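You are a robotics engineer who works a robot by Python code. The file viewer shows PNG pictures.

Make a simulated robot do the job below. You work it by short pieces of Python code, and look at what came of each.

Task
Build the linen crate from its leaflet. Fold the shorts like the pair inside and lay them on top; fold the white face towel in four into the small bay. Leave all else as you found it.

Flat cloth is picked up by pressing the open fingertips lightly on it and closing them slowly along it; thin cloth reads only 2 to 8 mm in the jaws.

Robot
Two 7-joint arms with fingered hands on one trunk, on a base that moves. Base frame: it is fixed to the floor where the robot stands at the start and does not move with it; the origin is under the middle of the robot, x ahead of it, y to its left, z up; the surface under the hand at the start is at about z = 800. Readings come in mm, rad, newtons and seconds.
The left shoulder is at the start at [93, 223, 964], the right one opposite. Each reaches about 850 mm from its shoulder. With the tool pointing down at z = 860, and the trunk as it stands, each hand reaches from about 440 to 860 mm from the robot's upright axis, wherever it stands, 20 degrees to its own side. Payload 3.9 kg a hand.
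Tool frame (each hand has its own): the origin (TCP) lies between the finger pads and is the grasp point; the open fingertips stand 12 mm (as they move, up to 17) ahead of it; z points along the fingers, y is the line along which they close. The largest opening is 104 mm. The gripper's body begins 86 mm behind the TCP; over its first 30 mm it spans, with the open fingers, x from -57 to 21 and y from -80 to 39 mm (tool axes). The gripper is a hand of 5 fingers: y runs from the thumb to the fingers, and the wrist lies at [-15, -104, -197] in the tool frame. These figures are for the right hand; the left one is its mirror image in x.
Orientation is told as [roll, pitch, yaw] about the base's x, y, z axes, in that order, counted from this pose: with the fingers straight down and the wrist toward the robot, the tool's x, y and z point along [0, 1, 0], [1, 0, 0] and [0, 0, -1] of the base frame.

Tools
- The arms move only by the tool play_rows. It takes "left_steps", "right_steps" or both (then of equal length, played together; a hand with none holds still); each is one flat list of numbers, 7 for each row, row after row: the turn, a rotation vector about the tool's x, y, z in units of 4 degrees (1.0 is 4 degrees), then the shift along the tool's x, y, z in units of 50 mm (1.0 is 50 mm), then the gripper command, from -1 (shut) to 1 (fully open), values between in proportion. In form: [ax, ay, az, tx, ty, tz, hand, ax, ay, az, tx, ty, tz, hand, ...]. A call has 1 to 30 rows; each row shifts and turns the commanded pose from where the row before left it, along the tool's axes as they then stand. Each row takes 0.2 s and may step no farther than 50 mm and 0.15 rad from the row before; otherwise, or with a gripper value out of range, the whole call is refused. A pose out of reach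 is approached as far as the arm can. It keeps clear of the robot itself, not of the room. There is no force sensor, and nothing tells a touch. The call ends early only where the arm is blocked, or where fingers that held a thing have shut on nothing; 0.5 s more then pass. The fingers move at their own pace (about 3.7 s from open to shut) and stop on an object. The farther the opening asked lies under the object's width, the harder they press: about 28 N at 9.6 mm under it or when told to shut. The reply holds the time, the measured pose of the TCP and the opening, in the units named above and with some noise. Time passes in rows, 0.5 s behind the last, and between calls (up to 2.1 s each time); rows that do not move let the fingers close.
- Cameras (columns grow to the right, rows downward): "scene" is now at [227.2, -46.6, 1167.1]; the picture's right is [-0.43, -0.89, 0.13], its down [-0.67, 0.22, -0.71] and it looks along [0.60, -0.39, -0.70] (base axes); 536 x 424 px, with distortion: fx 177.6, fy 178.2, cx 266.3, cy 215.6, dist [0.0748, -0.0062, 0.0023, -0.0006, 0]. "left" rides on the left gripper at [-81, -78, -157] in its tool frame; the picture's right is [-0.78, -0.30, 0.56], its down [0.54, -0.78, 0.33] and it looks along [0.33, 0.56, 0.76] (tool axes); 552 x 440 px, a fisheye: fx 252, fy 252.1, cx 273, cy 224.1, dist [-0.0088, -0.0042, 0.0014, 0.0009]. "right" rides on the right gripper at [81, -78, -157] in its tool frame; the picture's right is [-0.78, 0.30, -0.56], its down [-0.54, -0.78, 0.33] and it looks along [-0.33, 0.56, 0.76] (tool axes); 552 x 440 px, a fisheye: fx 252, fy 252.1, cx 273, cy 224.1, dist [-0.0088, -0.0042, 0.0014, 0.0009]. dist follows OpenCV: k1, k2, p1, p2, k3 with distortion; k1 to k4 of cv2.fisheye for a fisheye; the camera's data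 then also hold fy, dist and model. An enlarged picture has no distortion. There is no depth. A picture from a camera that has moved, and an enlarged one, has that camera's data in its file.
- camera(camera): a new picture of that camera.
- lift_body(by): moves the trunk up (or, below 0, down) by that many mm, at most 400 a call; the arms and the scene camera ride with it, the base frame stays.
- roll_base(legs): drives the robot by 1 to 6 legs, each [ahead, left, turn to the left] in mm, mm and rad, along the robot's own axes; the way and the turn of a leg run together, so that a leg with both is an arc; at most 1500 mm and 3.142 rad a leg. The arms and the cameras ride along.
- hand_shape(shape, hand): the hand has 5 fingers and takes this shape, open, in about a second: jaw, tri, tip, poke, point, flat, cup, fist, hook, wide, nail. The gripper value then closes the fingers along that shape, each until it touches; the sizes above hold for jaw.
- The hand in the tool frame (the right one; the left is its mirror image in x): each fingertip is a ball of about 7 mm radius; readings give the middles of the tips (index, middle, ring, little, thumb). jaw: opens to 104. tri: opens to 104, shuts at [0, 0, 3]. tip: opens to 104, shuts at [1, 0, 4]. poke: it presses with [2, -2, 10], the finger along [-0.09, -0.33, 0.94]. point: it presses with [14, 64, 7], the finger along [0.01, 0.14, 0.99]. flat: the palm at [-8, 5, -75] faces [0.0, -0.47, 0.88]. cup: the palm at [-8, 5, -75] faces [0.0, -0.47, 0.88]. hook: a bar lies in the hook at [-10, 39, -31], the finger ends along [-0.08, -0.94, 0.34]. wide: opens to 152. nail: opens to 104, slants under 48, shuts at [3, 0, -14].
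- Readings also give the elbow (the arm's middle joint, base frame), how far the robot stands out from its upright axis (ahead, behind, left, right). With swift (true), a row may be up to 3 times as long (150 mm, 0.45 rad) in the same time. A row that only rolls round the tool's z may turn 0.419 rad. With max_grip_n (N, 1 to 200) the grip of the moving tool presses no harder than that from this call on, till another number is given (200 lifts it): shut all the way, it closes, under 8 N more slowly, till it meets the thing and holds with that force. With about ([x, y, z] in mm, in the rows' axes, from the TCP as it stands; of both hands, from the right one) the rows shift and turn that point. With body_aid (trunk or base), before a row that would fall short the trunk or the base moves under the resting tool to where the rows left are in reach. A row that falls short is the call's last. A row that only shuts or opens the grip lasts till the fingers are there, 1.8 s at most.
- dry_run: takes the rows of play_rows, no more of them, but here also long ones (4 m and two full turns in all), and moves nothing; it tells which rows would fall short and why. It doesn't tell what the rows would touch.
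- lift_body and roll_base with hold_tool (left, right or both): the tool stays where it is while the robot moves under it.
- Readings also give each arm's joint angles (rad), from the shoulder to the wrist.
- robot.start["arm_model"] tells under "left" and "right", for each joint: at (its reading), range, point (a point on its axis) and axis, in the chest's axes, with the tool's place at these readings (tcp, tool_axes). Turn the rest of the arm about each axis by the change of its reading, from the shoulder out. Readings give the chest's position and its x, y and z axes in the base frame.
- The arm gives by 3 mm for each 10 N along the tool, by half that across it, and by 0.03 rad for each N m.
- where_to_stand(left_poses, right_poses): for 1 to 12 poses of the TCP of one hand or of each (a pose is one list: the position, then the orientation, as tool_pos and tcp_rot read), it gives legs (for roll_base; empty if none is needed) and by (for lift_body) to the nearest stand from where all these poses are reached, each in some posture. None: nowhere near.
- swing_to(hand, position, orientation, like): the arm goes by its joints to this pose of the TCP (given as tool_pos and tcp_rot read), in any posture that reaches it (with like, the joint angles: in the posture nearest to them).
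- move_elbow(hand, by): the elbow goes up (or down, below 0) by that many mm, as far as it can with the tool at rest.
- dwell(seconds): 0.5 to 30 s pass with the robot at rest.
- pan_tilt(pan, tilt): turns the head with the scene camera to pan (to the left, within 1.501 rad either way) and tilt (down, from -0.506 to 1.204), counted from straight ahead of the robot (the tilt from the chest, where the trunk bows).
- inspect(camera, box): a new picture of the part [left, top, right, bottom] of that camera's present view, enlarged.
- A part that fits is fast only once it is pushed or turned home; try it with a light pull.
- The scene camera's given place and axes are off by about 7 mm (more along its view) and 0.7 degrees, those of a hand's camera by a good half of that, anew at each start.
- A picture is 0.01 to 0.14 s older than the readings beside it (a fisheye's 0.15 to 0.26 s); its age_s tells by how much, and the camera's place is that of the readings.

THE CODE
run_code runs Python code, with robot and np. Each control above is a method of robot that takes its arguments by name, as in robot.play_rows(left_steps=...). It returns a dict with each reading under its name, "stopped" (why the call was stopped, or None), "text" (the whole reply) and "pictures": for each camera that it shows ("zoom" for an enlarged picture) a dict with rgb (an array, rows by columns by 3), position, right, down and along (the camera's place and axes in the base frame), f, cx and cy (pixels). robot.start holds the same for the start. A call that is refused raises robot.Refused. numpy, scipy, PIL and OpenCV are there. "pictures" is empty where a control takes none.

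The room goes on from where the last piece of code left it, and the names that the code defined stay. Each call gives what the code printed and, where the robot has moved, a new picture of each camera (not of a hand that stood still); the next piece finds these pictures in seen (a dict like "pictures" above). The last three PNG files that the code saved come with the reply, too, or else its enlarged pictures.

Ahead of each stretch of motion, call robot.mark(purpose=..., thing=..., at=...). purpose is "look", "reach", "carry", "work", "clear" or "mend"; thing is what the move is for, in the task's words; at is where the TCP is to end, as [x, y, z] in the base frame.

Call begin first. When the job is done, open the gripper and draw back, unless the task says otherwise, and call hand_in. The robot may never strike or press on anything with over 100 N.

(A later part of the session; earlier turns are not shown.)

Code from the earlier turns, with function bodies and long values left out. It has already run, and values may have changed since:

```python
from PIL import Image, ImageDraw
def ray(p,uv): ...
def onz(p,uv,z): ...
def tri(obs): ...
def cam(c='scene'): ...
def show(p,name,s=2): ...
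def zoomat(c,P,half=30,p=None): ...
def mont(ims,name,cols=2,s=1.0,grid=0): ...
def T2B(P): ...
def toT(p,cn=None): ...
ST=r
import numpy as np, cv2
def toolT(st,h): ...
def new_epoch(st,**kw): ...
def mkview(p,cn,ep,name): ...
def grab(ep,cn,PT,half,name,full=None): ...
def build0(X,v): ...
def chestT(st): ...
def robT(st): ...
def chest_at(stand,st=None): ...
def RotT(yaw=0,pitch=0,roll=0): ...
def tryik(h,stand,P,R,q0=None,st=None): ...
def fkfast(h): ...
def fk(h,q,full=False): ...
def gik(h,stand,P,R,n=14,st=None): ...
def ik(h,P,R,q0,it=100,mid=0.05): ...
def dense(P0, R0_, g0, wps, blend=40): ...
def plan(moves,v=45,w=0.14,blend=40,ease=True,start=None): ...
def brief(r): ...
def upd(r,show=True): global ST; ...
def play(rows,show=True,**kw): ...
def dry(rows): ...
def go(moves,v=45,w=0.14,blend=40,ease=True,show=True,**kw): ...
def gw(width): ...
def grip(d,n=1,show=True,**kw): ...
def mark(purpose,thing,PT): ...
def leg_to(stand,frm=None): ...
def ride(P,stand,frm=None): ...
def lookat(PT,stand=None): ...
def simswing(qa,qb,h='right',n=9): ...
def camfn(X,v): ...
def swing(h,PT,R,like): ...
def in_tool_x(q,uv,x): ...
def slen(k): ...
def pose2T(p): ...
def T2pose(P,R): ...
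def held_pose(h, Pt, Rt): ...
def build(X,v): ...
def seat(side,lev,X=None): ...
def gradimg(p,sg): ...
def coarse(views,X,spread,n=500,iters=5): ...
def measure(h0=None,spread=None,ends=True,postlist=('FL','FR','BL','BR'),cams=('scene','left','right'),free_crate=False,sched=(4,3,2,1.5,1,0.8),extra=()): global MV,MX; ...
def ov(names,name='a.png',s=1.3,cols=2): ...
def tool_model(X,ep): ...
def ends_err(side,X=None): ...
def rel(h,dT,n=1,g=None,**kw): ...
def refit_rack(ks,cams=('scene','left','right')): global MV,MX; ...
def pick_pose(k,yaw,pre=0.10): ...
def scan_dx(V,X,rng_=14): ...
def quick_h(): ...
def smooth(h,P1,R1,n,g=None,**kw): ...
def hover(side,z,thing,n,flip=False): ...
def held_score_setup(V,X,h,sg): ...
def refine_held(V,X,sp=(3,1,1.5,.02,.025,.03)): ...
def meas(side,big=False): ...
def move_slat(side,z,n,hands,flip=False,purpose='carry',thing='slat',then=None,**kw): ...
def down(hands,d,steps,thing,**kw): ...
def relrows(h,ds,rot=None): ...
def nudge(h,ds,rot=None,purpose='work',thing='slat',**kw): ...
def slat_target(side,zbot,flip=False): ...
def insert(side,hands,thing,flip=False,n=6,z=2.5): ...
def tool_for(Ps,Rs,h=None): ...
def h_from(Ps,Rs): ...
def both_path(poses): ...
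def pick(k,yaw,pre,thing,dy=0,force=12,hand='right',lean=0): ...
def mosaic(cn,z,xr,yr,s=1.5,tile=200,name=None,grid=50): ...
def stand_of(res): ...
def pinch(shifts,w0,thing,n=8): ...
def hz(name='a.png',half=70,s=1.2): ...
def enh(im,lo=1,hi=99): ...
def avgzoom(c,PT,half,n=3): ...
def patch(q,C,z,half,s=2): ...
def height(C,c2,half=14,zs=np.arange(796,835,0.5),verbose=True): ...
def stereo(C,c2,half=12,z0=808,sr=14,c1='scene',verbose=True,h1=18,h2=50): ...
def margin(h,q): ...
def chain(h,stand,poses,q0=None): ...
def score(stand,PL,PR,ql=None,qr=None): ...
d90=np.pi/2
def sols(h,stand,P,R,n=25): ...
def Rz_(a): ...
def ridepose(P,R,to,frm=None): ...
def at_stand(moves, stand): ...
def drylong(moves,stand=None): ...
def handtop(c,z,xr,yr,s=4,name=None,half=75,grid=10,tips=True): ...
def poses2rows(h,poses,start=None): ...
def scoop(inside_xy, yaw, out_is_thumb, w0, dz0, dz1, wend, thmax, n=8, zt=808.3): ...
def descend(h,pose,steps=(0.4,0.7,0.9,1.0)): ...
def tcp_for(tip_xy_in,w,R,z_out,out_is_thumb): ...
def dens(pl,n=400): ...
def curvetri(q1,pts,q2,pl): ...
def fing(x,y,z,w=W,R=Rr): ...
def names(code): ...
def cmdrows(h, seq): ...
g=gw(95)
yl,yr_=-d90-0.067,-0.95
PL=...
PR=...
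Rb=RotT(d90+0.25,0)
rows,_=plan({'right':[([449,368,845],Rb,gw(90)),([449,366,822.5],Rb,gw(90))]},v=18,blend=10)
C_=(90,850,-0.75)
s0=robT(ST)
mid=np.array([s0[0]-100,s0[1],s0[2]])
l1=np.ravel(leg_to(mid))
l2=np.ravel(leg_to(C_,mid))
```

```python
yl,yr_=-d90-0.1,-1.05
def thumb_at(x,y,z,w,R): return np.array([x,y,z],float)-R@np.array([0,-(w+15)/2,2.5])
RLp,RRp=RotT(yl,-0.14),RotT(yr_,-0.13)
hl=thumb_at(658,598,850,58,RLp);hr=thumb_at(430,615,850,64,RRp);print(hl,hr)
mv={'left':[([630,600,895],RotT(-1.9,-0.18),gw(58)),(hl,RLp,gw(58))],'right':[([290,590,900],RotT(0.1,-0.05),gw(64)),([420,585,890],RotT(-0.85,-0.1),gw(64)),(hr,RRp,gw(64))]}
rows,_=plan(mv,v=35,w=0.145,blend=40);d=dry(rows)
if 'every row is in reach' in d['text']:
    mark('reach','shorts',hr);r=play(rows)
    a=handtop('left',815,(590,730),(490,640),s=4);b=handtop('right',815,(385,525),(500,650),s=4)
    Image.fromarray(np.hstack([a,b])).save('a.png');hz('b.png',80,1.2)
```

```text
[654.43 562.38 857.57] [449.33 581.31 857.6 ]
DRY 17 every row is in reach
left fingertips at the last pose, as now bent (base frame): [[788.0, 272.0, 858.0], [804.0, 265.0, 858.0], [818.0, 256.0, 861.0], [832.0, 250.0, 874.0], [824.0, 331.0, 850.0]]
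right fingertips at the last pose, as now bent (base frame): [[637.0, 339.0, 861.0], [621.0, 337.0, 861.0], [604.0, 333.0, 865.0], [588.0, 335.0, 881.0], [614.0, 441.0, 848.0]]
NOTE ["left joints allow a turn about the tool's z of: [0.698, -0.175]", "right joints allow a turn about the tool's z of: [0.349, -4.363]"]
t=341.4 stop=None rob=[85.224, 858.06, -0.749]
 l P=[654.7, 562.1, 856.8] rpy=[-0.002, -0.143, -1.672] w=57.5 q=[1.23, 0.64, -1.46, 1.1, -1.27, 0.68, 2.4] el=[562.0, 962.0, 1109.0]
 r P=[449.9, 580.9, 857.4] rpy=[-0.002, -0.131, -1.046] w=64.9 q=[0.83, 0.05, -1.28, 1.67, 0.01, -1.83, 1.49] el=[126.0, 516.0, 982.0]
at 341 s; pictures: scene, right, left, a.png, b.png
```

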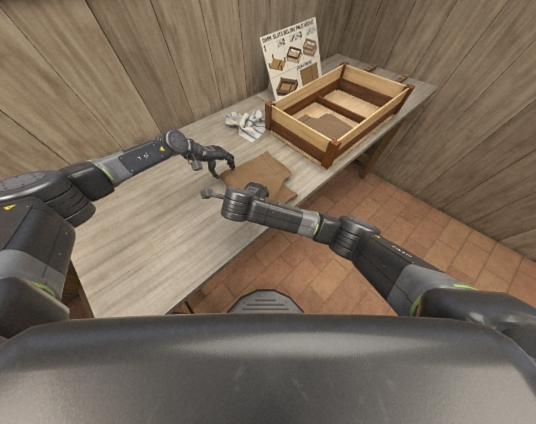

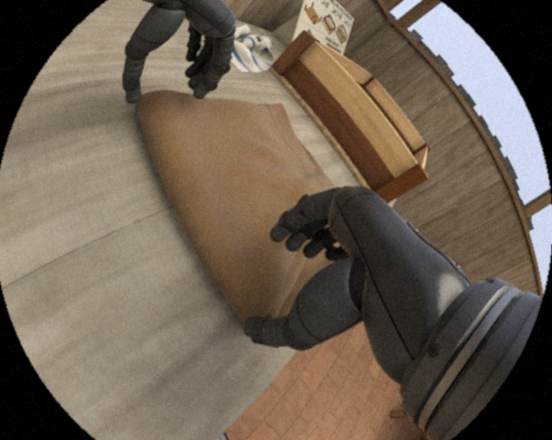

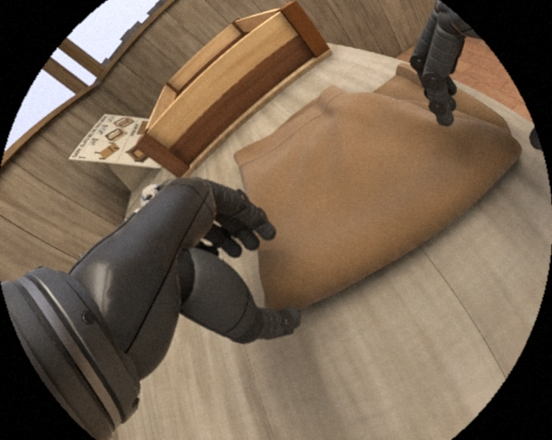

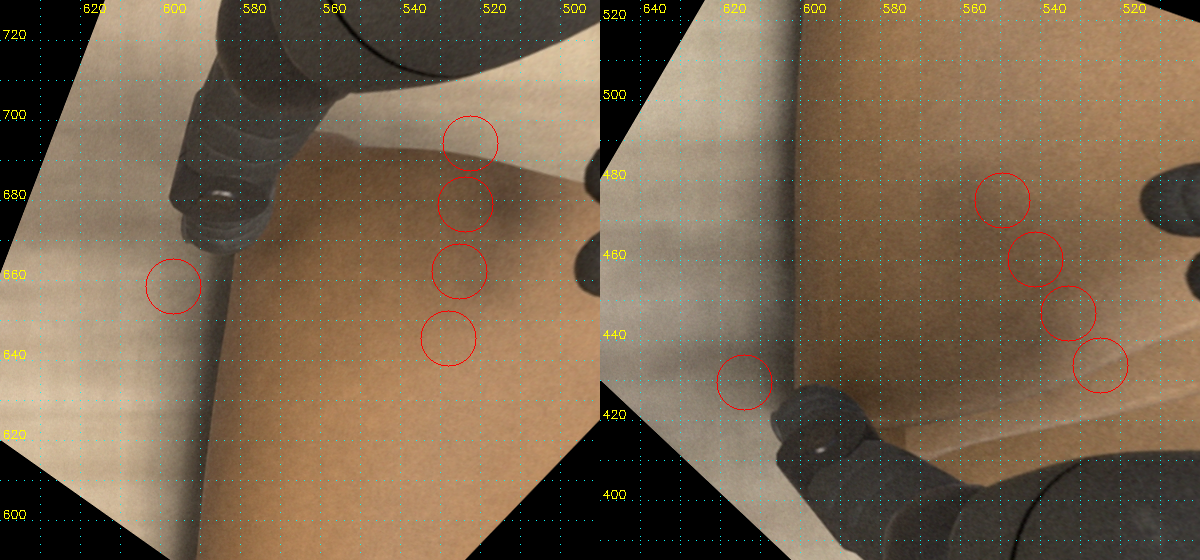

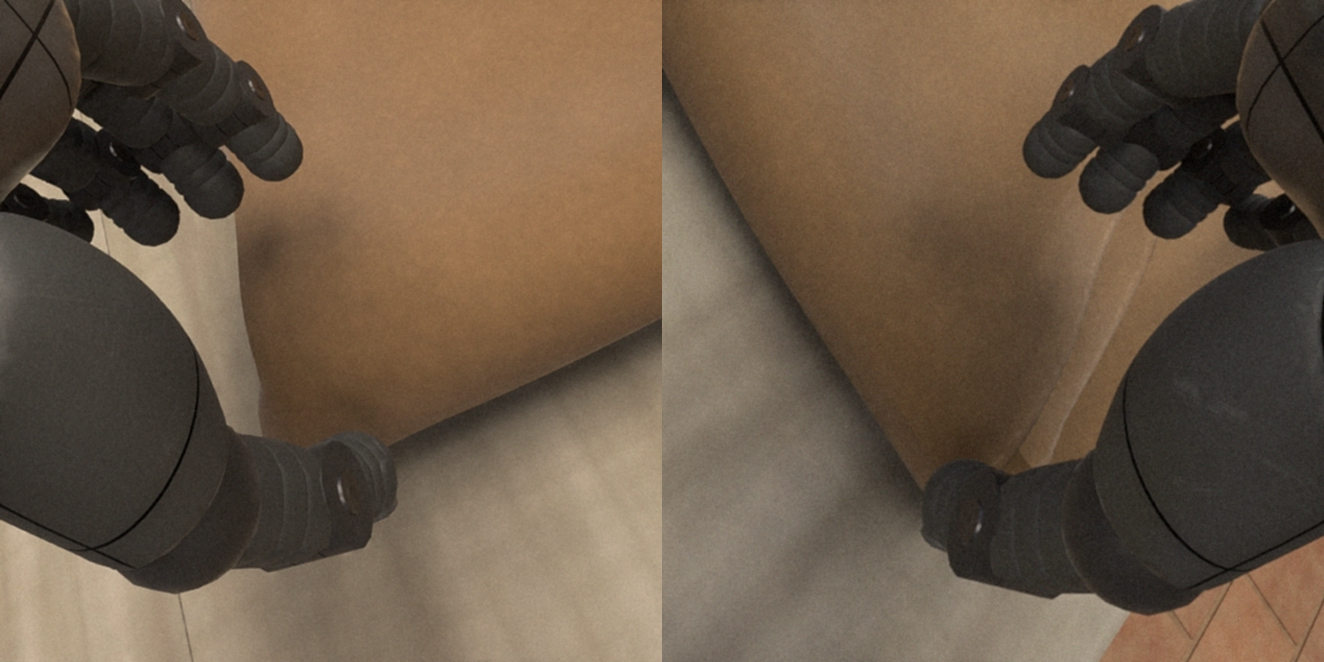

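```python
sl=scoop((651,530),yl,True,60,12.3,13,16,0.4,n=12,zt=807.3);sr=scoop((469,549),yr_,True,66,12.3,13,16,0.4,n=12,zt=807.3)
print(sl[0][0].round(1),sl[-1][0].round(1),sr[0][0].round(1),sr[-1][0].round(1))
rows={'left':poses2rows('left',descend('left',sl[0])+[sl[0]]+sl[1:]+[sl[-1]]),'right':poses2rows('right',descend('right',sr[0])+[sr[0]]+sr[1:]+[sr[-1]])}
d=dry(rows)
mark('work','shorts',sr[-1][0])
r=play(rows)
print(r['left_fingertips'],r['right_fingertips'])
mont([zoomat('left',T2B(toolT(ST,'left')[0]),75),zoomat('right',T2B(toolT(ST,'right')[0]),75),zoomat('right',T2B(toolT(ST,'left')[0]),50)],'a.png',cols=3,s=1)
```

```text
[654.8 567.4 817.2] [652.6 545.7 816.8] [448.8 584.2 817.2] [461.2 562.7 816.8]
DRY 18 every row is in reach
left fingertips at the last pose, as now bent (base frame): [[781.0, 258.0, 827.0], [796.0, 250.0, 828.0], [812.0, 244.0, 830.0], [826.0, 240.0, 843.0], [815.0, 315.0, 801.0]]
right fingertips at the last pose, as now bent (base frame): [[639.0, 333.0, 829.0], [622.0, 330.0, 829.0], [606.0, 328.0, 833.0], [591.0, 328.0, 845.0], [620.0, 404.0, 799.0]]
NOTE ["left joints allow a turn about the tool's z of: [0.524, -0.175]", "right joints allow a turn about the tool's z of: [0.698, -1.92]"]
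t=346.0 stop=None rob=[85.317, 858.094, -0.749]
 l P=[652.5, 545.8, 819.6] rpy=[0.002, -0.403, -1.672] w=14.1 q=[0.97, 0.58, -1.17, 0.99, -1.02, 0.59, 1.92] el=[536.0, 967.0, 1045.0]
 r P=[460.6, 563.4, 818.6] rpy=[0.002, -0.403, -1.048] w=6.1 q=[0.79, 0.06, -1.46, 1.55, -0.28, -1.72, 1.64] el=[117.0, 524.0, 970.0]
[[-6.1, 16.0, 3.8], [10.3, 14.1, 3.3], [28.0, 12.4, 0.9], [43.4, 11.5, -12.1], [-1.7, -3.9, -1.1]] [[0.2, 9.4, 4.0], [-11.0, 11.3, 3.8], [-27.4, 8.3, 0.9], [-42.2, 7.0, -12.2], [0.9, -7.4, 1.2]]
at 347 s; pictures: scene, right, left, a.png
```

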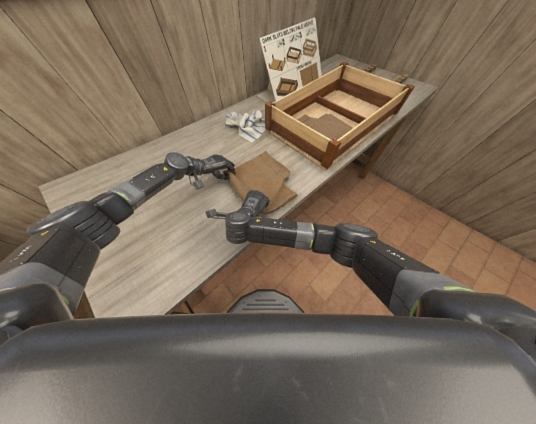

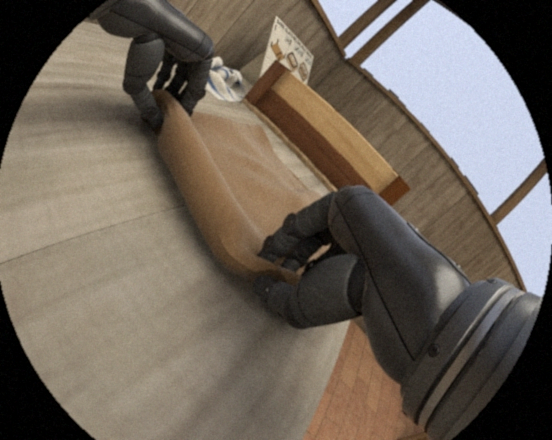

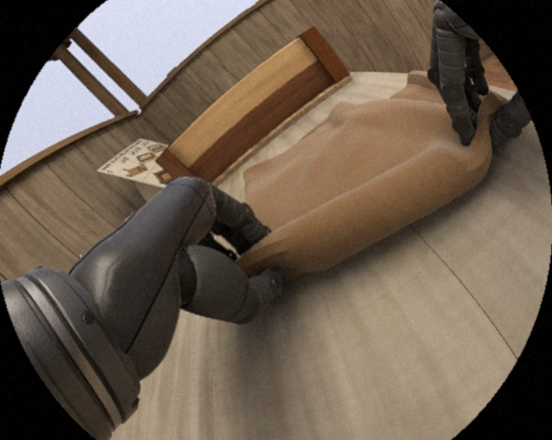

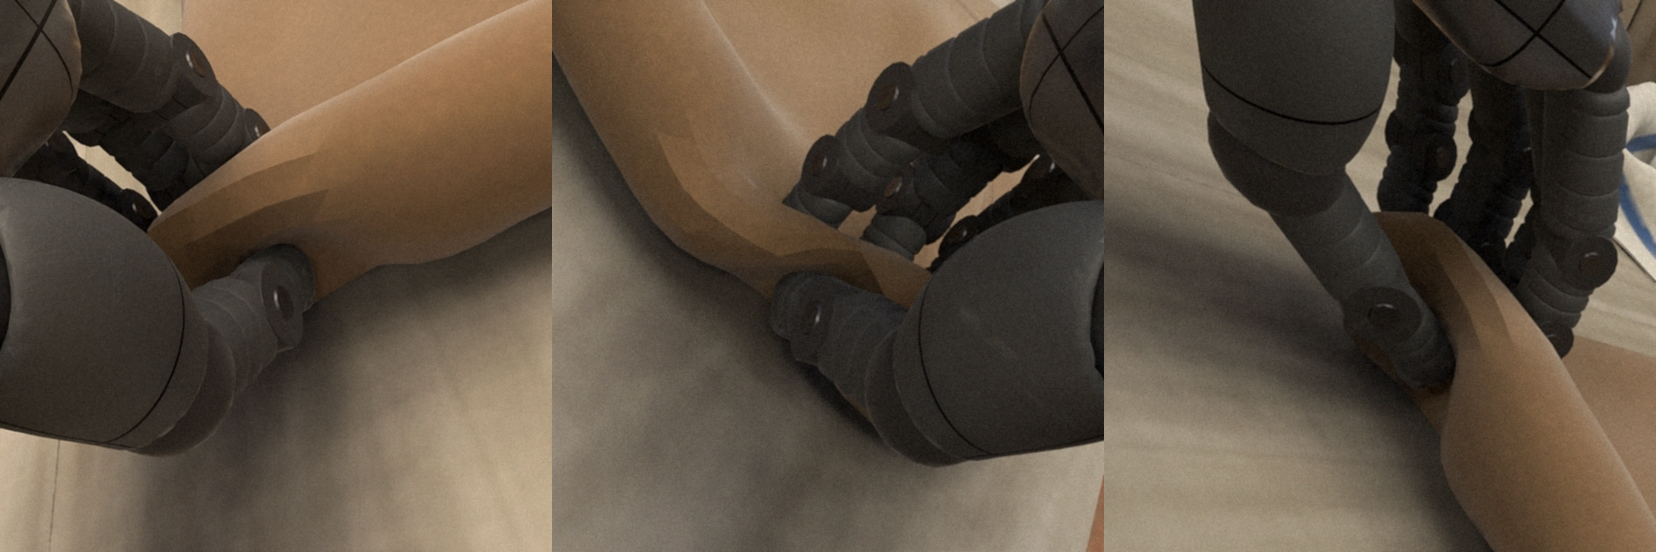

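```python
mv={'left':[([650,525,875],RotT(yl,-0.4),-1)],'right':[([459,543,875],RotT(yr_,-0.4),-1)]}
mark('carry','shorts',[459,543,875])
r=go(mv,v=14)
print(r['left_fingertips'],r['right_fingertips'])
mont([zoomat('scene',T2B([440,520,840]),30),zoomat('right',T2B([440,540,850]),100),zoomat('left',T2B([450,550,850]),55)],'a.png',cols=3,s=1)
```

```text
NOTE ["left joints allow a turn about the tool's z of: [0.698, -0.175]", "right joints allow a turn about the tool's z of: [0.698, -4.712]"]
t=348.4 stop=None rob=[85.224, 858.06, -0.749]
 l P=[650.0, 524.9, 872.2] rpy=[0.002, -0.396, -1.672] w=11.3 q=[1.1, 0.61, -1.26, 1.08, -1.09, 0.57, 2.12] el=[551.0, 962.0, 1076.0]
 r P=[459.3, 542.4, 874.1] rpy=[-0.0, -0.4, -1.056] w=0.8 q=[0.87, 0.1, -1.39, 1.68, -0.21, -1.8, 1.55] el=[120.0, 501.0, 989.0]
[[-3.4, 15.0, 4.0], [10.5, 12.9, 2.6], [26.4, 10.4, -0.3], [43.7, 9.6, -12.5], [-2.3, -4.6, 0.2]] [[7.2, 9.8, 5.3], [-9.7, 9.5, 3.7], [-28.1, 4.4, 1.1], [-42.5, 3.5, -12.0], [3.0, -7.9, 1.5]]
at 348 s; pictures: scene, right, left, a.png
```

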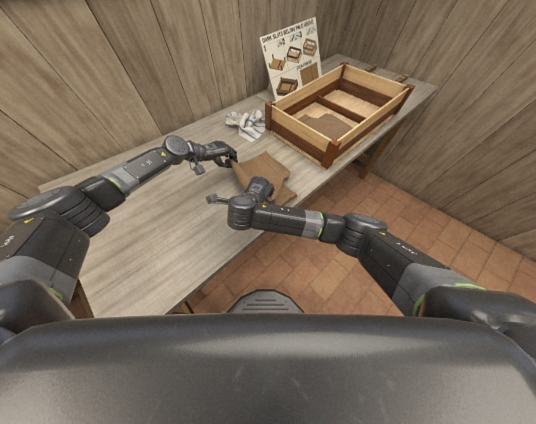

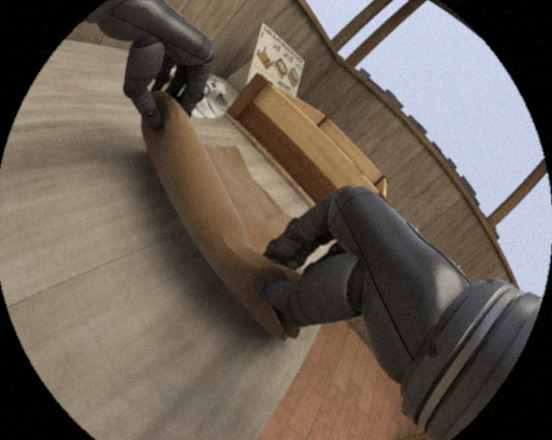

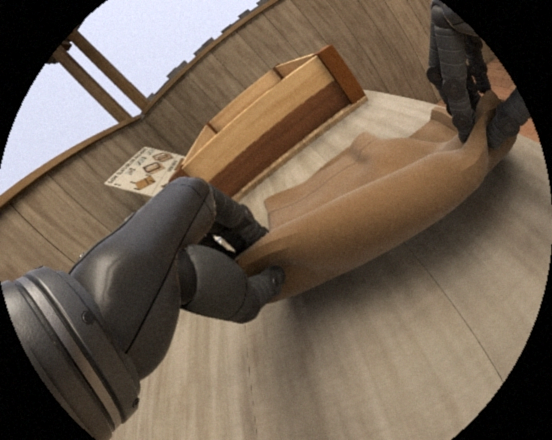

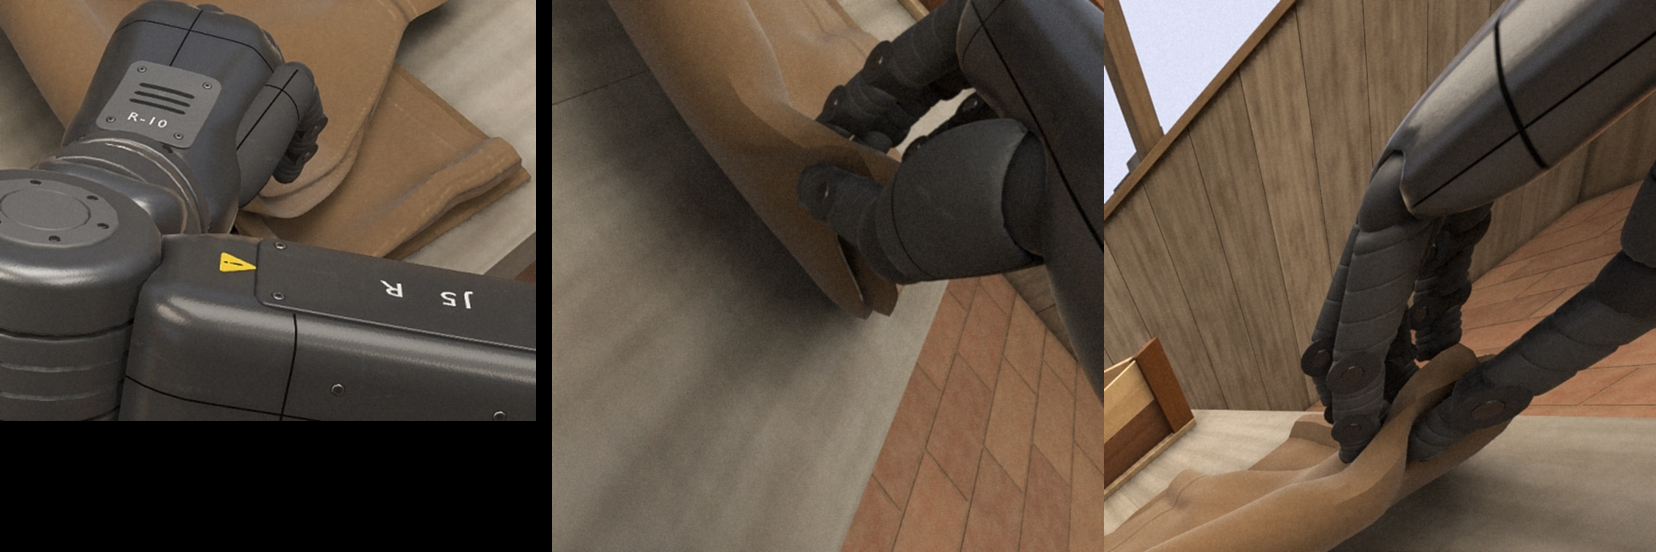

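```python
mv={'left':[([645,470,1010],RotT(yl+0.1,-0.45),-1)],'right':[([456,500,1010],RotT(yr_+0.1,-0.45),-1)]}
rows,_=plan(mv,v=22);d=dry(rows)
mark('carry','shorts',[456,500,1010])
r=play(rows)
print(r['left_fingertips'],r['right_fingertips'])
mont([zoomat('scene',T2B([470,470,920]),50),zoomat('right',T2B([470,490,950]),130),zoomat('left',T2B([480,490,950]),90)],'a.png',cols=3,s=1)
```

```text
DRY 9 every row is in reach
left fingertips at the last pose, as now bent (base frame): [[759.0, 204.0, 1013.0], [774.0, 201.0, 1013.0], [790.0, 199.0, 1015.0], [807.0, 198.0, 1025.0], [767.0, 221.0, 1009.0]]
right fingertips at the last pose, as now bent (base frame): [[610.0, 302.0, 1009.0], [593.0, 299.0, 1010.0], [574.0, 300.0, 1010.0], [558.0, 302.0, 1022.0], [602.0, 318.0, 1004.0]]
NOTE ["left joints allow a turn about the tool's z of: [0.873, 0.0]", "right joints allow a turn about the tool's z of: [0.175, -4.538]"]
t=350.6 stop=None rob=[85.224, 858.06, -0.749]
 l P=[645.7, 469.2, 1009.3] rpy=[0.005, -0.447, -1.575] w=11.3 q=[1.41, 0.59, -1.44, 1.19, -1.28, 0.5, 2.64] el=[569.0, 939.0, 1156.0]
 r P=[456.6, 499.6, 1009.3] rpy=[0.002, -0.447, -0.953] w=0.4 q=[1.07, 0.21, -1.23, 1.91, -0.03, -1.87, 1.32] el=[121.0, 449.0, 1047.0]
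[[-3.4, 15.0, 4.0], [10.5, 12.9, 2.6], [26.4, 10.4, -0.3], [43.7, 9.6, -12.5], [-1.0, -3.4, -0.1]] [[4.1, 10.1, 4.7], [-11.3, 9.4, 4.3], [-28.8, 2.3, 1.2], [-42.5, 3.5, -12.0], [3.0, -7.9, 1.5]]
at 352 s; pictures: scene, right, left, a.png
```

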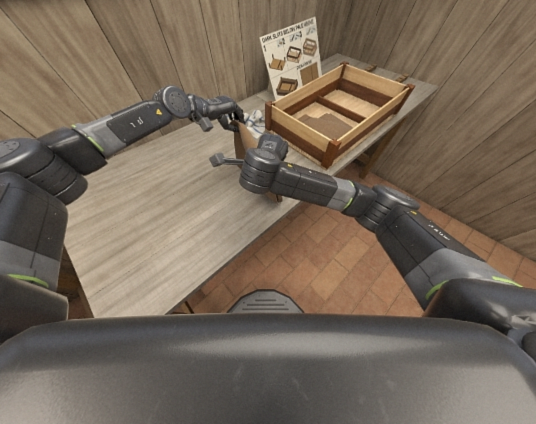

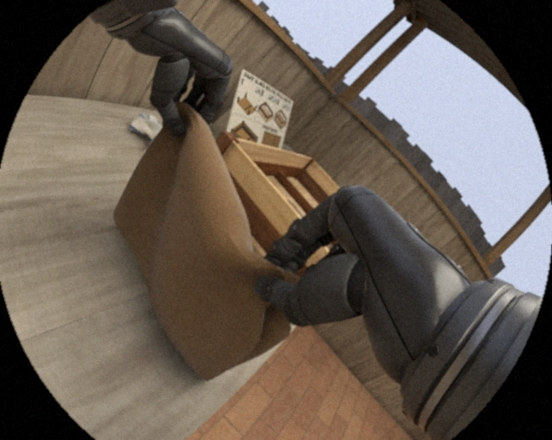

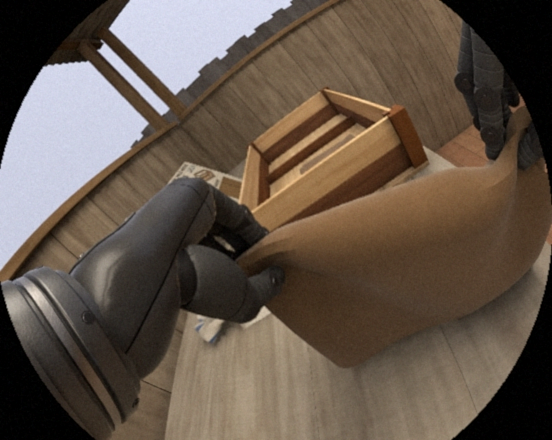

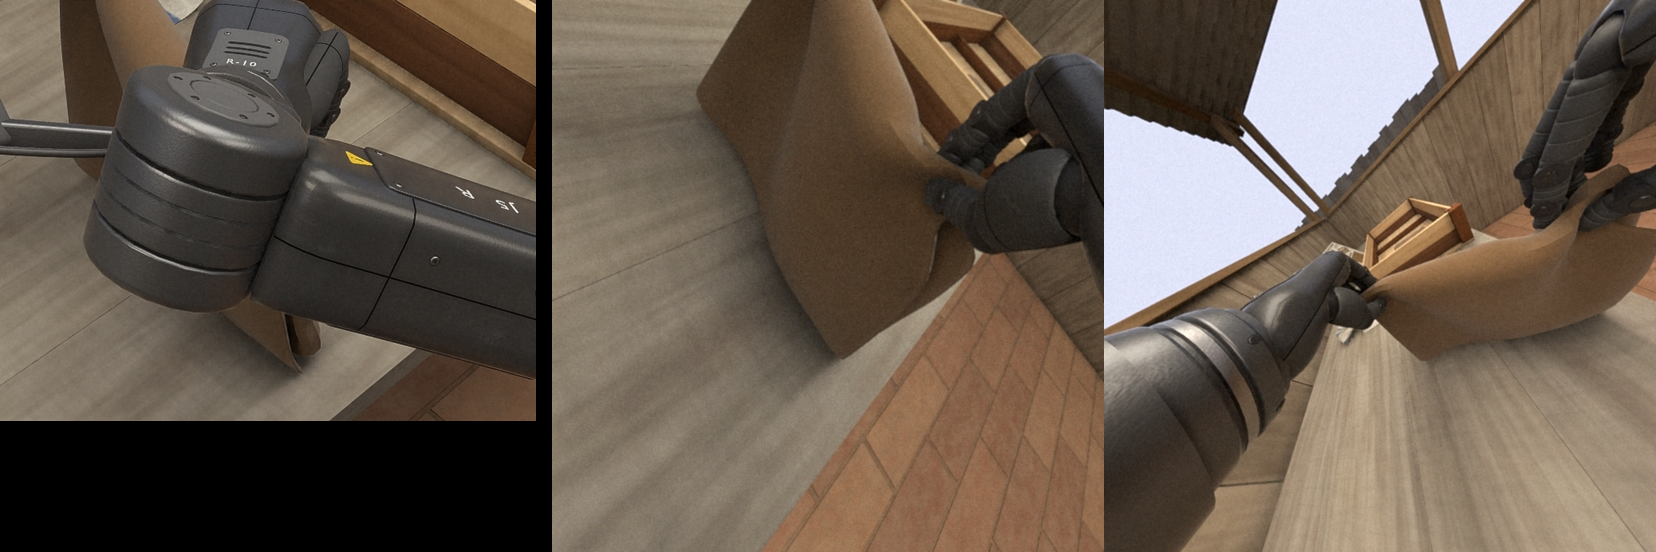

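```python
def pairpose(cx,cy,z,ang,pitch,sep=196,dyl=0.0,dyr=0.62,g=-1):
    n=np.array([-np.sin(ang),np.cos(ang),0]);C=np.array([cx,cy,z],float)
    return (C+n*sep/2,RotT(ang+dyl,pitch),g),(C-n*sep/2,RotT(ang+dyr,pitch),g)
def pairmoves(L,**kw):
    pp=[pairpose(*a,**kw) for a in L];return {'left':[p[0] for p in pp],'right':[p[1] for p in pp]}
def pairrows(L,steps,**kw):
    # smooth spline through the pair states, in a given number of rows
    from scipy.interpolate import PchipInterpolator
    L=np.array(L,float);d=np.r_[0,np.cumsum(np.linalg.norm(np.diff(L[:,:3],axis=0),axis=1)+100*np.abs(np.diff(L[:,3])))]
    u=np.linspace(0,1,steps+1)[1:];u=0.5*u+0.5*(0.5-0.5*np.cos(np.pi*u))
    S=PchipInterpolator(d/d[-1],L)(u);mv=pairmoves(S,**kw);return {h:poses2rows(h,mv[h]) for h in mv}
hd=robT(ST)[2];cx,cy=robT(ST)[:2]+540*np.array([np.cos(hd),np.sin(hd)])
rows=pairrows([(551,484,1009,-1.73,-0.45),(535,485,1085,-1.55,-0.5),(505,488,1170,-1.15,-0.55),(cx,cy,1235,hd,-0.6)],15)
d=dry(rows)
if 'every row is in reach' in d['text']:
    mark('carry','shorts',[600,0,1235]);r=play(rows)
    print(r['left_fingertips'],r['right_fingertips'])
    show(zoomat('scene',T2B([cx,cy,1090]),70),'a.png',1.5)
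```

```text
DRY 15 every row is in reach
left fingertips at the last pose, as now bent (base frame): [[712.0, 323.0, 1241.0], [724.0, 331.0, 1241.0], [736.0, 342.0, 1242.0], [747.0, 356.0, 1252.0], [706.0, 340.0, 1234.0]]
right fingertips at the last pose, as now bent (base frame): [[544.0, 248.0, 1237.0], [536.0, 236.0, 1237.0], [522.0, 224.0, 1236.0], [509.0, 214.0, 1247.0], [529.0, 255.0, 1229.0]]
NOTE ["left joints allow a turn about the tool's z of: [0.873, -2.094]", "right joints allow a turn about the tool's z of: [2.618, -3.142]"]
t=358.6 stop=None rob=[85.224, 858.06, -0.749]
 l P=[547.5, 562.0, 1236.0] rpy=[-0.002, -0.594, -0.74] w=11.3 q=[2.52, 0.51, -2.19, 2.04, 0.91, -1.07, 1.79] el=[486.0, 987.0, 1432.0]
 r P=[413.3, 418.9, 1235.2] rpy=[-0.0, -0.595, -0.128] w=0.2 q=[1.28, 0.69, -0.67, 1.94, 1.03, -1.17, 0.42] el=[-0.0, 361.0, 1139.0]
[[-3.4, 15.0, 4.0], [10.5, 12.9, 2.6], [26.4, 10.4, -0.3], [43.7, 9.6, -12.5], [-1.0, -3.4, -0.1]] [[4.1, 10.1, 4.7], [-11.0, 8.6, 3.6], [-28.8, 2.3, 1.2], [-44.1, 1.4, -11.5], [3.9, -8.4, 1.6]]
at 359 s; pictures: scene, right, left, a.png
```

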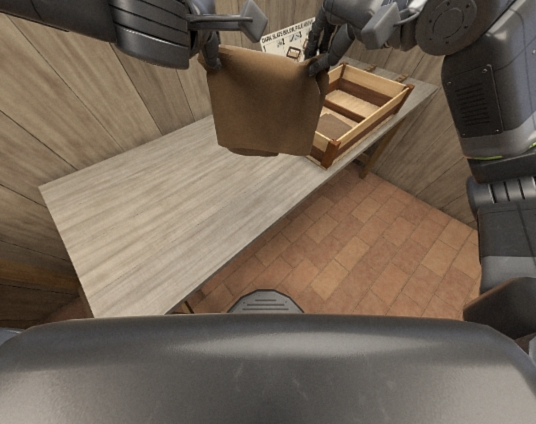

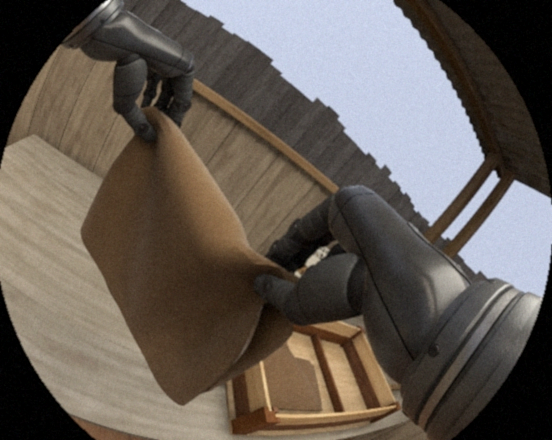

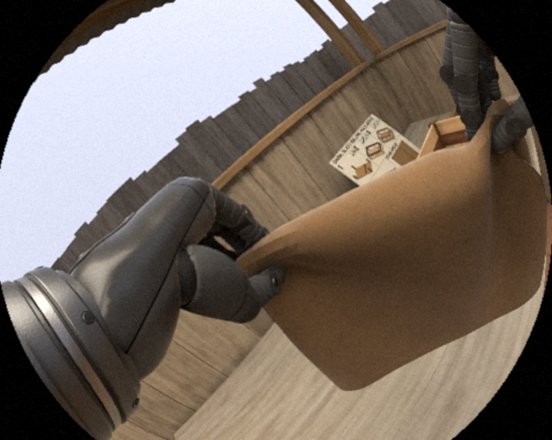

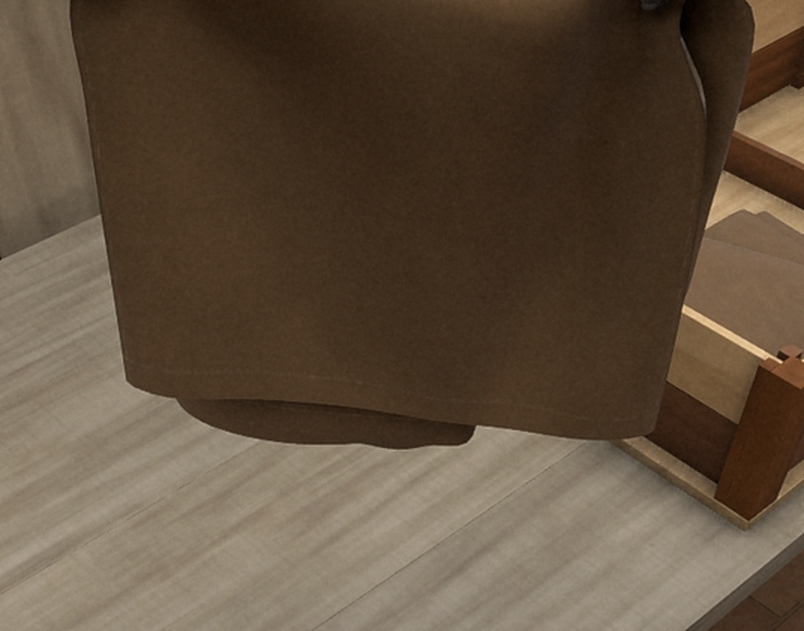

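```python
z=zoomat('scene',T2B([cx,cy,1090]),70);q=toT(z,'scene');u=np.array([np.cos(hd),np.sin(hd),0])
def onplane(q,uv,P0,n):
    d=ray(q,uv)[0];return q['position']+d*((np.array(P0)-q['position'])@n)/(d@n)
for uv in [(400,448),(180,402),(472,432),(130,385),(652,432)]:
    print([onplane(q,np.array(uv)/1.5,np.r_[cx,cy,0]+u*o,u).round(0).tolist() for o in (0,25)])
lg=[float(v) for v in np.ravel(leg_to((90,0,0)))];print(lg)
```

```text
[[479.0, 489.0, 1008.0], [498.0, 472.0, 986.0]]
[[559.0, 575.0, 1038.0], [582.0, 563.0, 1018.0]]
[[452.0, 460.0, 1019.0], [469.0, 441.0, 998.0]]
[[576.0, 593.0, 1049.0], [600.0, 582.0, 1030.0]]
[[384.0, 387.0, 1019.0], [398.0, 364.0, 998.0]]
[325.6800934203436, -815.8320293939585, 0.7485000000000002]
at 359 s; pictures: 1925_zoom.png
```

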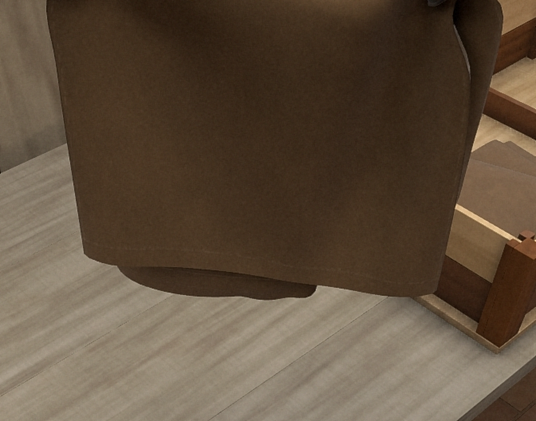

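```python
mark('carry','shorts',[630,0,1235])
r=upd(robot.roll_base(legs=[lg]))
print(r['left_fingertips'],r['right_fingertips'])
show(zoomat('scene',T2B([600,0,950]),90),'a.png',1.8)
```

```text
NOTE ['cut short: leg 1']
t=364.3 stop=None rob=[93.511, -5.573, -0.008]
 l P=[627.3, 89.5, 1236.3] rpy=[-0.002, -0.593, 0.001] w=11.1 q=[2.52, 0.51, -2.19, 2.03, 0.91, -1.07, 1.79] el=[295.0, 362.0, 1432.0]
 r P=[624.7, -106.8, 1235.1] rpy=[0.0, -0.595, 0.613] w=0.0 q=[1.28, 0.69, -0.67, 1.94, 1.03, -1.17, 0.42] el=[358.0, -427.0, 1139.0]
[[-3.4, 15.0, 4.0], [10.5, 12.9, 2.6], [26.4, 10.4, -0.3], [43.7, 9.6, -12.5], [-1.6, -3.7, -0.4]] [[4.2, 11.7, 4.9], [-11.0, 8.6, 3.6], [-27.7, 2.2, 0.5], [-44.1, 1.4, -11.5], [5.3, -7.5, 2.3]]
at 365 s; pictures: scene, right, left, a.png
```

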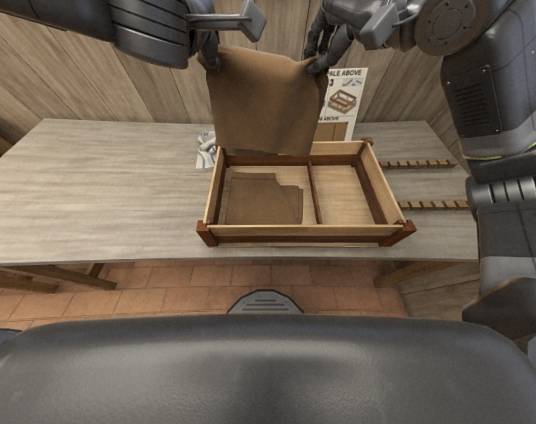

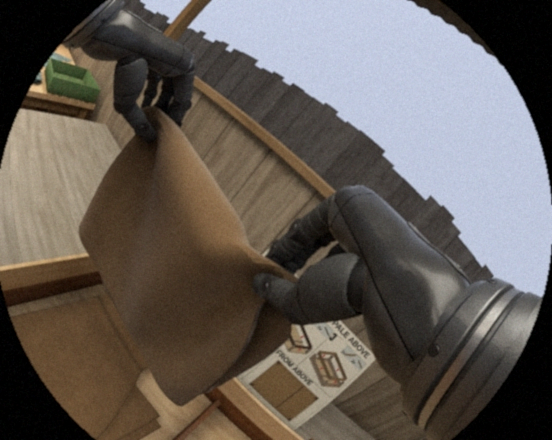

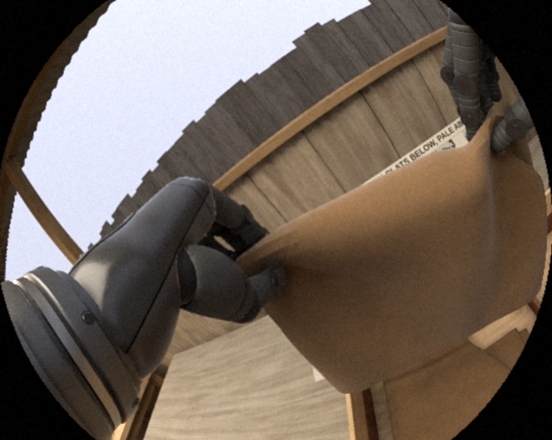

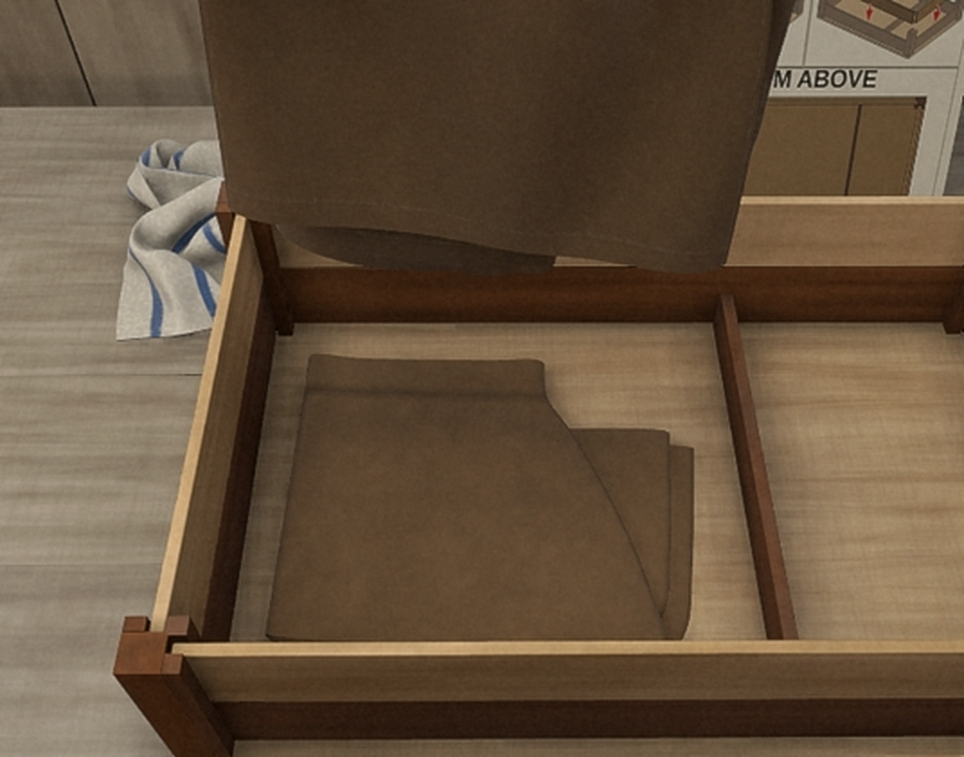

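```python
print([l for l in ST['text'].split('\n') if 'short' in l or 'base' in l or 'stop' in l])
qs=toT(zoomat('scene',T2B([600,0,950]),90),'scene');qr=toT(cam('right'),'right');ql=toT(cam('left'),'left')
print('hem L',tri([(qs,(234/1.8,212/1.8)),(qr,(81,232))]));print('hem R',tri([(qs,(726/1.8,266/1.8)),(qr,(183,403))]))
for n,uv,z_ in [('model waist L',(311,354),824),('waist R',(542,361),824),('fold L',(267,637),826),('hem1',(668,431),822),('hem2',(693,448),818)]:
    print(n,onz(qs,np.array(uv)/1.8,z_).round(0))
print('post',onz(qs,np.array((115,672))/1.8,939).round(0),onz(qs,np.array((282,334))/1.8,814).round(0),onz(qs,np.array((500,322))/1.8,814).round(0))
for uv in [(470,272),(280,230),(555,262)]:
    print([onplane(qs,np.array(uv)/1.8,[626+o,0,0],np.array([1.,0,0])).round(0).tolist() for o in (10,30,50)])
```

```text
['cut short: leg 1']
hem L (array([ 609.51,  126.03, 1058.23]), [5.202704542063125, 5.20270454206331])
hem R (array([ 616.49, -146.36, 1021.14]), [0.8701637435119126, 0.870163743511787])
model waist L [745. 138. 824.]
waist R [736. -52. 824.]
fold L [478. 142. 826.]
hem1 [ 663. -149.  822.]
hem2 [ 649. -167.  818.]
post [395. 192. 939.] [778. 167. 814.] [792. -18. 814.]
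[[636.0, 2.0, 1000.0], [656.0, 3.0, 983.0], [676.0, 3.0, 966.0]]
[[636.0, 113.0, 1031.0], [656.0, 118.0, 1015.0], [676.0, 123.0, 1000.0]]
[[636.0, -49.0, 1008.0], [656.0, -51.0, 991.0], [676.0, -52.0, 974.0]]
at 367 s; pictures: 1931_zoom.png
```

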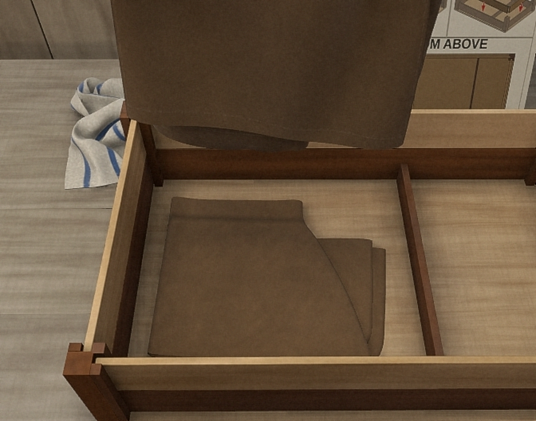

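```python
rows=pairrows([(626,-8.6,1235.5,-0.01,-0.594),(700,-3,1190,0,-0.55),(740,0,1125,0,-0.5),(728,0,1092,0,-0.46),(690,0,1052,0,-0.4),(625,0,982,0,-0.28)],24)
d=dry(rows)
mark('carry','shorts',[625,0,982]);r=play(rows)
mont([zoomat('scene',T2B([650,0,880]),70),zoomat('right',T2B([660,20,860]),120),zoomat('left',T2B([660,-20,860]),120)],'a.png',cols=3,s=1)
```

```text
DRY 24 every row is in reach
left fingertips at the last pose, as now bent (base frame): [[634.0, -133.0, 982.0], [637.0, -118.0, 982.0], [639.0, -102.0, 984.0], [641.0, -85.0, 996.0], [616.0, -124.0, 980.0]]
right fingertips at the last pose, as now bent (base frame): [[563.0, -301.0, 980.0], [564.0, -316.0, 980.0], [561.0, -334.0, 982.0], [563.0, -350.0, 994.0], [546.0, -305.0, 978.0]]
NOTE ["left joints allow a turn about the tool's z of: [0.873, -1.745]", "right joints allow a turn about the tool's z of: [1.396, -3.142]"]
t=372.6 stop=None rob=[93.64, -5.632, -0.008]
 l P=[625.1, 98.8, 981.4] rpy=[0.005, -0.276, -0.0] w=10.3 q=[1.91, 0.54, -2.16, 1.98, 0.62, -1.11, 1.85] el=[388.0, 370.0, 1284.0]
 r P=[624.3, -97.0, 981.8] rpy=[0.003, -0.278, 0.616] w=0.0 q=[0.92, 0.67, -0.88, 1.88, 0.83, -1.04, 0.36] el=[322.0, -421.0, 1050.0]
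at 373 s; pictures: scene, right, left, a.png
```

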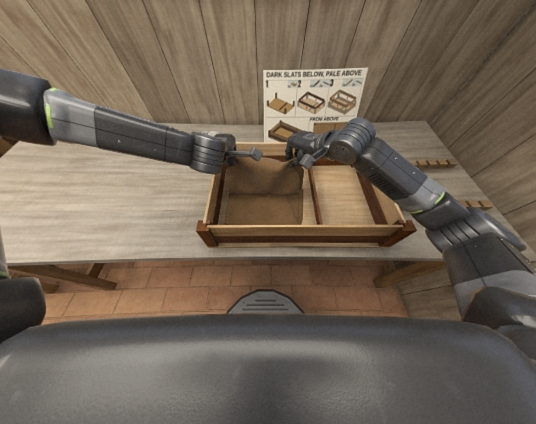

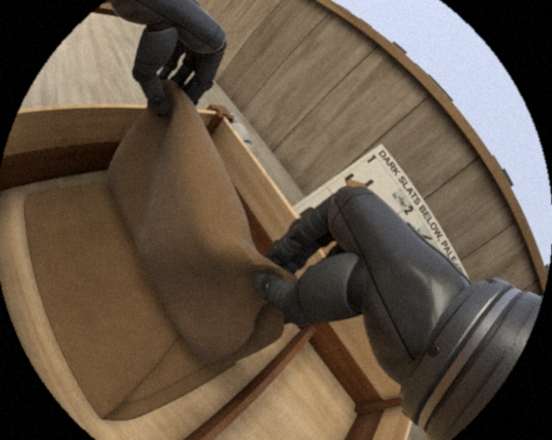

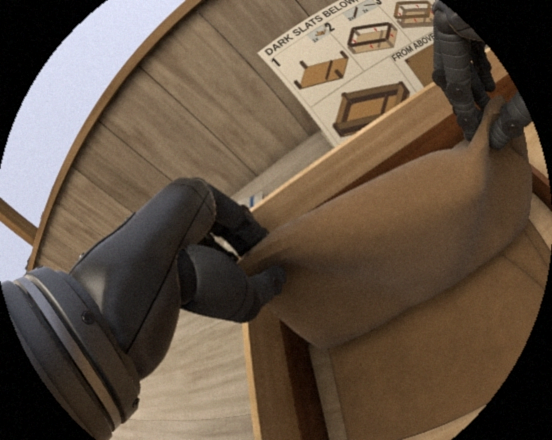

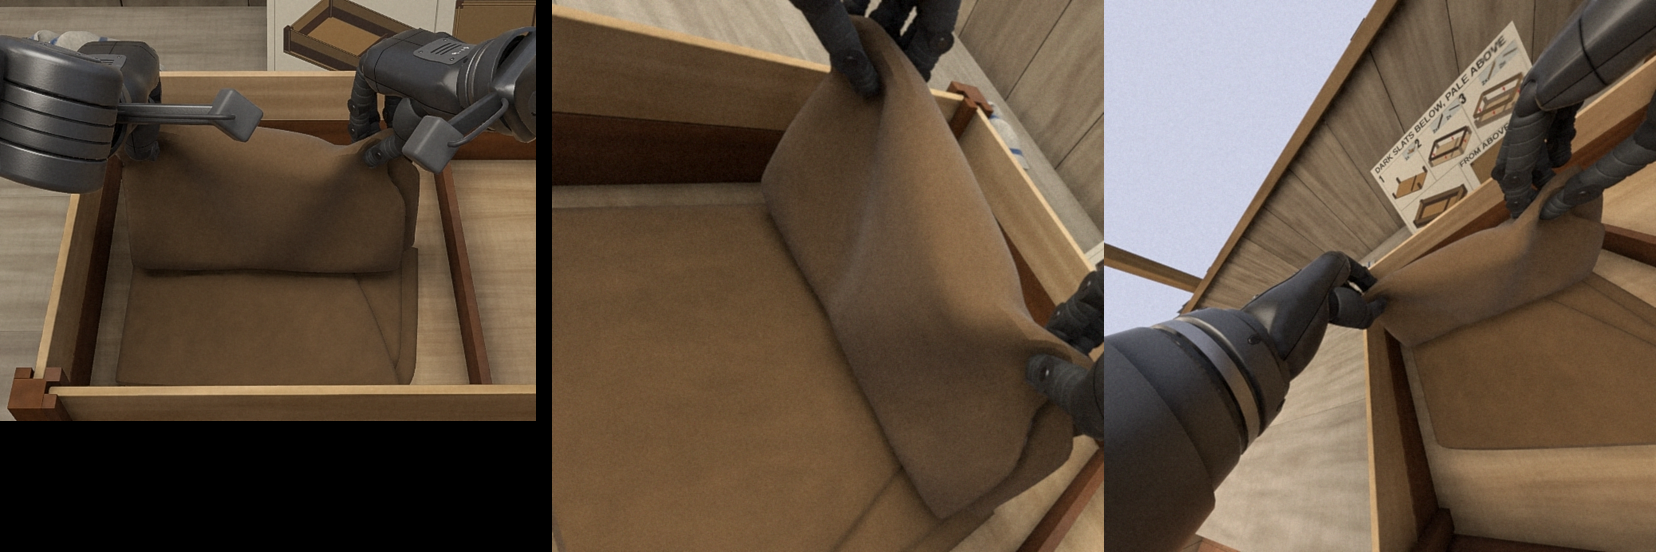

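```python
rows=pairrows([(625,0,982,0,-0.28),(560,0,915,-0.01,-0.14),(512,0,868,-0.025,-0.03),(498,0,853,-0.03,0.0)],13)
d=dry(rows)
mark('carry','shorts',[498,0,853]);r=play(rows)
m=mosaic('scene',835,(400,830),(-250,220),2.0,230,'b.png')
mont([zoomat('right',T2B([560,20,840]),130),zoomat('left',T2B([560,-20,840]),130)],'a.png',cols=2,s=1.3)
```

```text
DRY 13 every row is in reach
left fingertips at the last pose, as now bent (base frame): [[516.0, -91.0, 849.0], [520.0, -77.0, 850.0], [522.0, -60.0, 852.0], [529.0, -46.0, 864.0], [500.0, -83.0, 853.0]]
right fingertips at the last pose, as now bent (base frame): [[440.0, -258.0, 847.0], [442.0, -273.0, 848.0], [439.0, -292.0, 852.0], [444.0, -306.0, 865.0], [423.0, -262.0, 850.0]]
NOTE ["left joints allow a turn about the tool's z of: [1.047, -1.571]", "right joints allow a turn about the tool's z of: [1.047, -3.665]"]
t=375.8 stop=None rob=[93.64, -5.632, -0.008]
 l P=[501.4, 97.1, 853.2] rpy=[-0.002, -0.005, -0.028] w=10.1 q=[1.63, 0.56, -2.18, 2.13, 0.55, -1.19, 1.93] el=[395.0, 377.0, 1204.0]
 r P=[495.9, -98.1, 853.6] rpy=[-0.002, -0.002, 0.594] w=0.0 q=[0.68, 0.71, -1.02, 2.09, 0.6, -1.2, 0.55] el=[271.0, -431.0, 1006.0]
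at 377 s; pictures: scene, right, left, b.png, a.png
```

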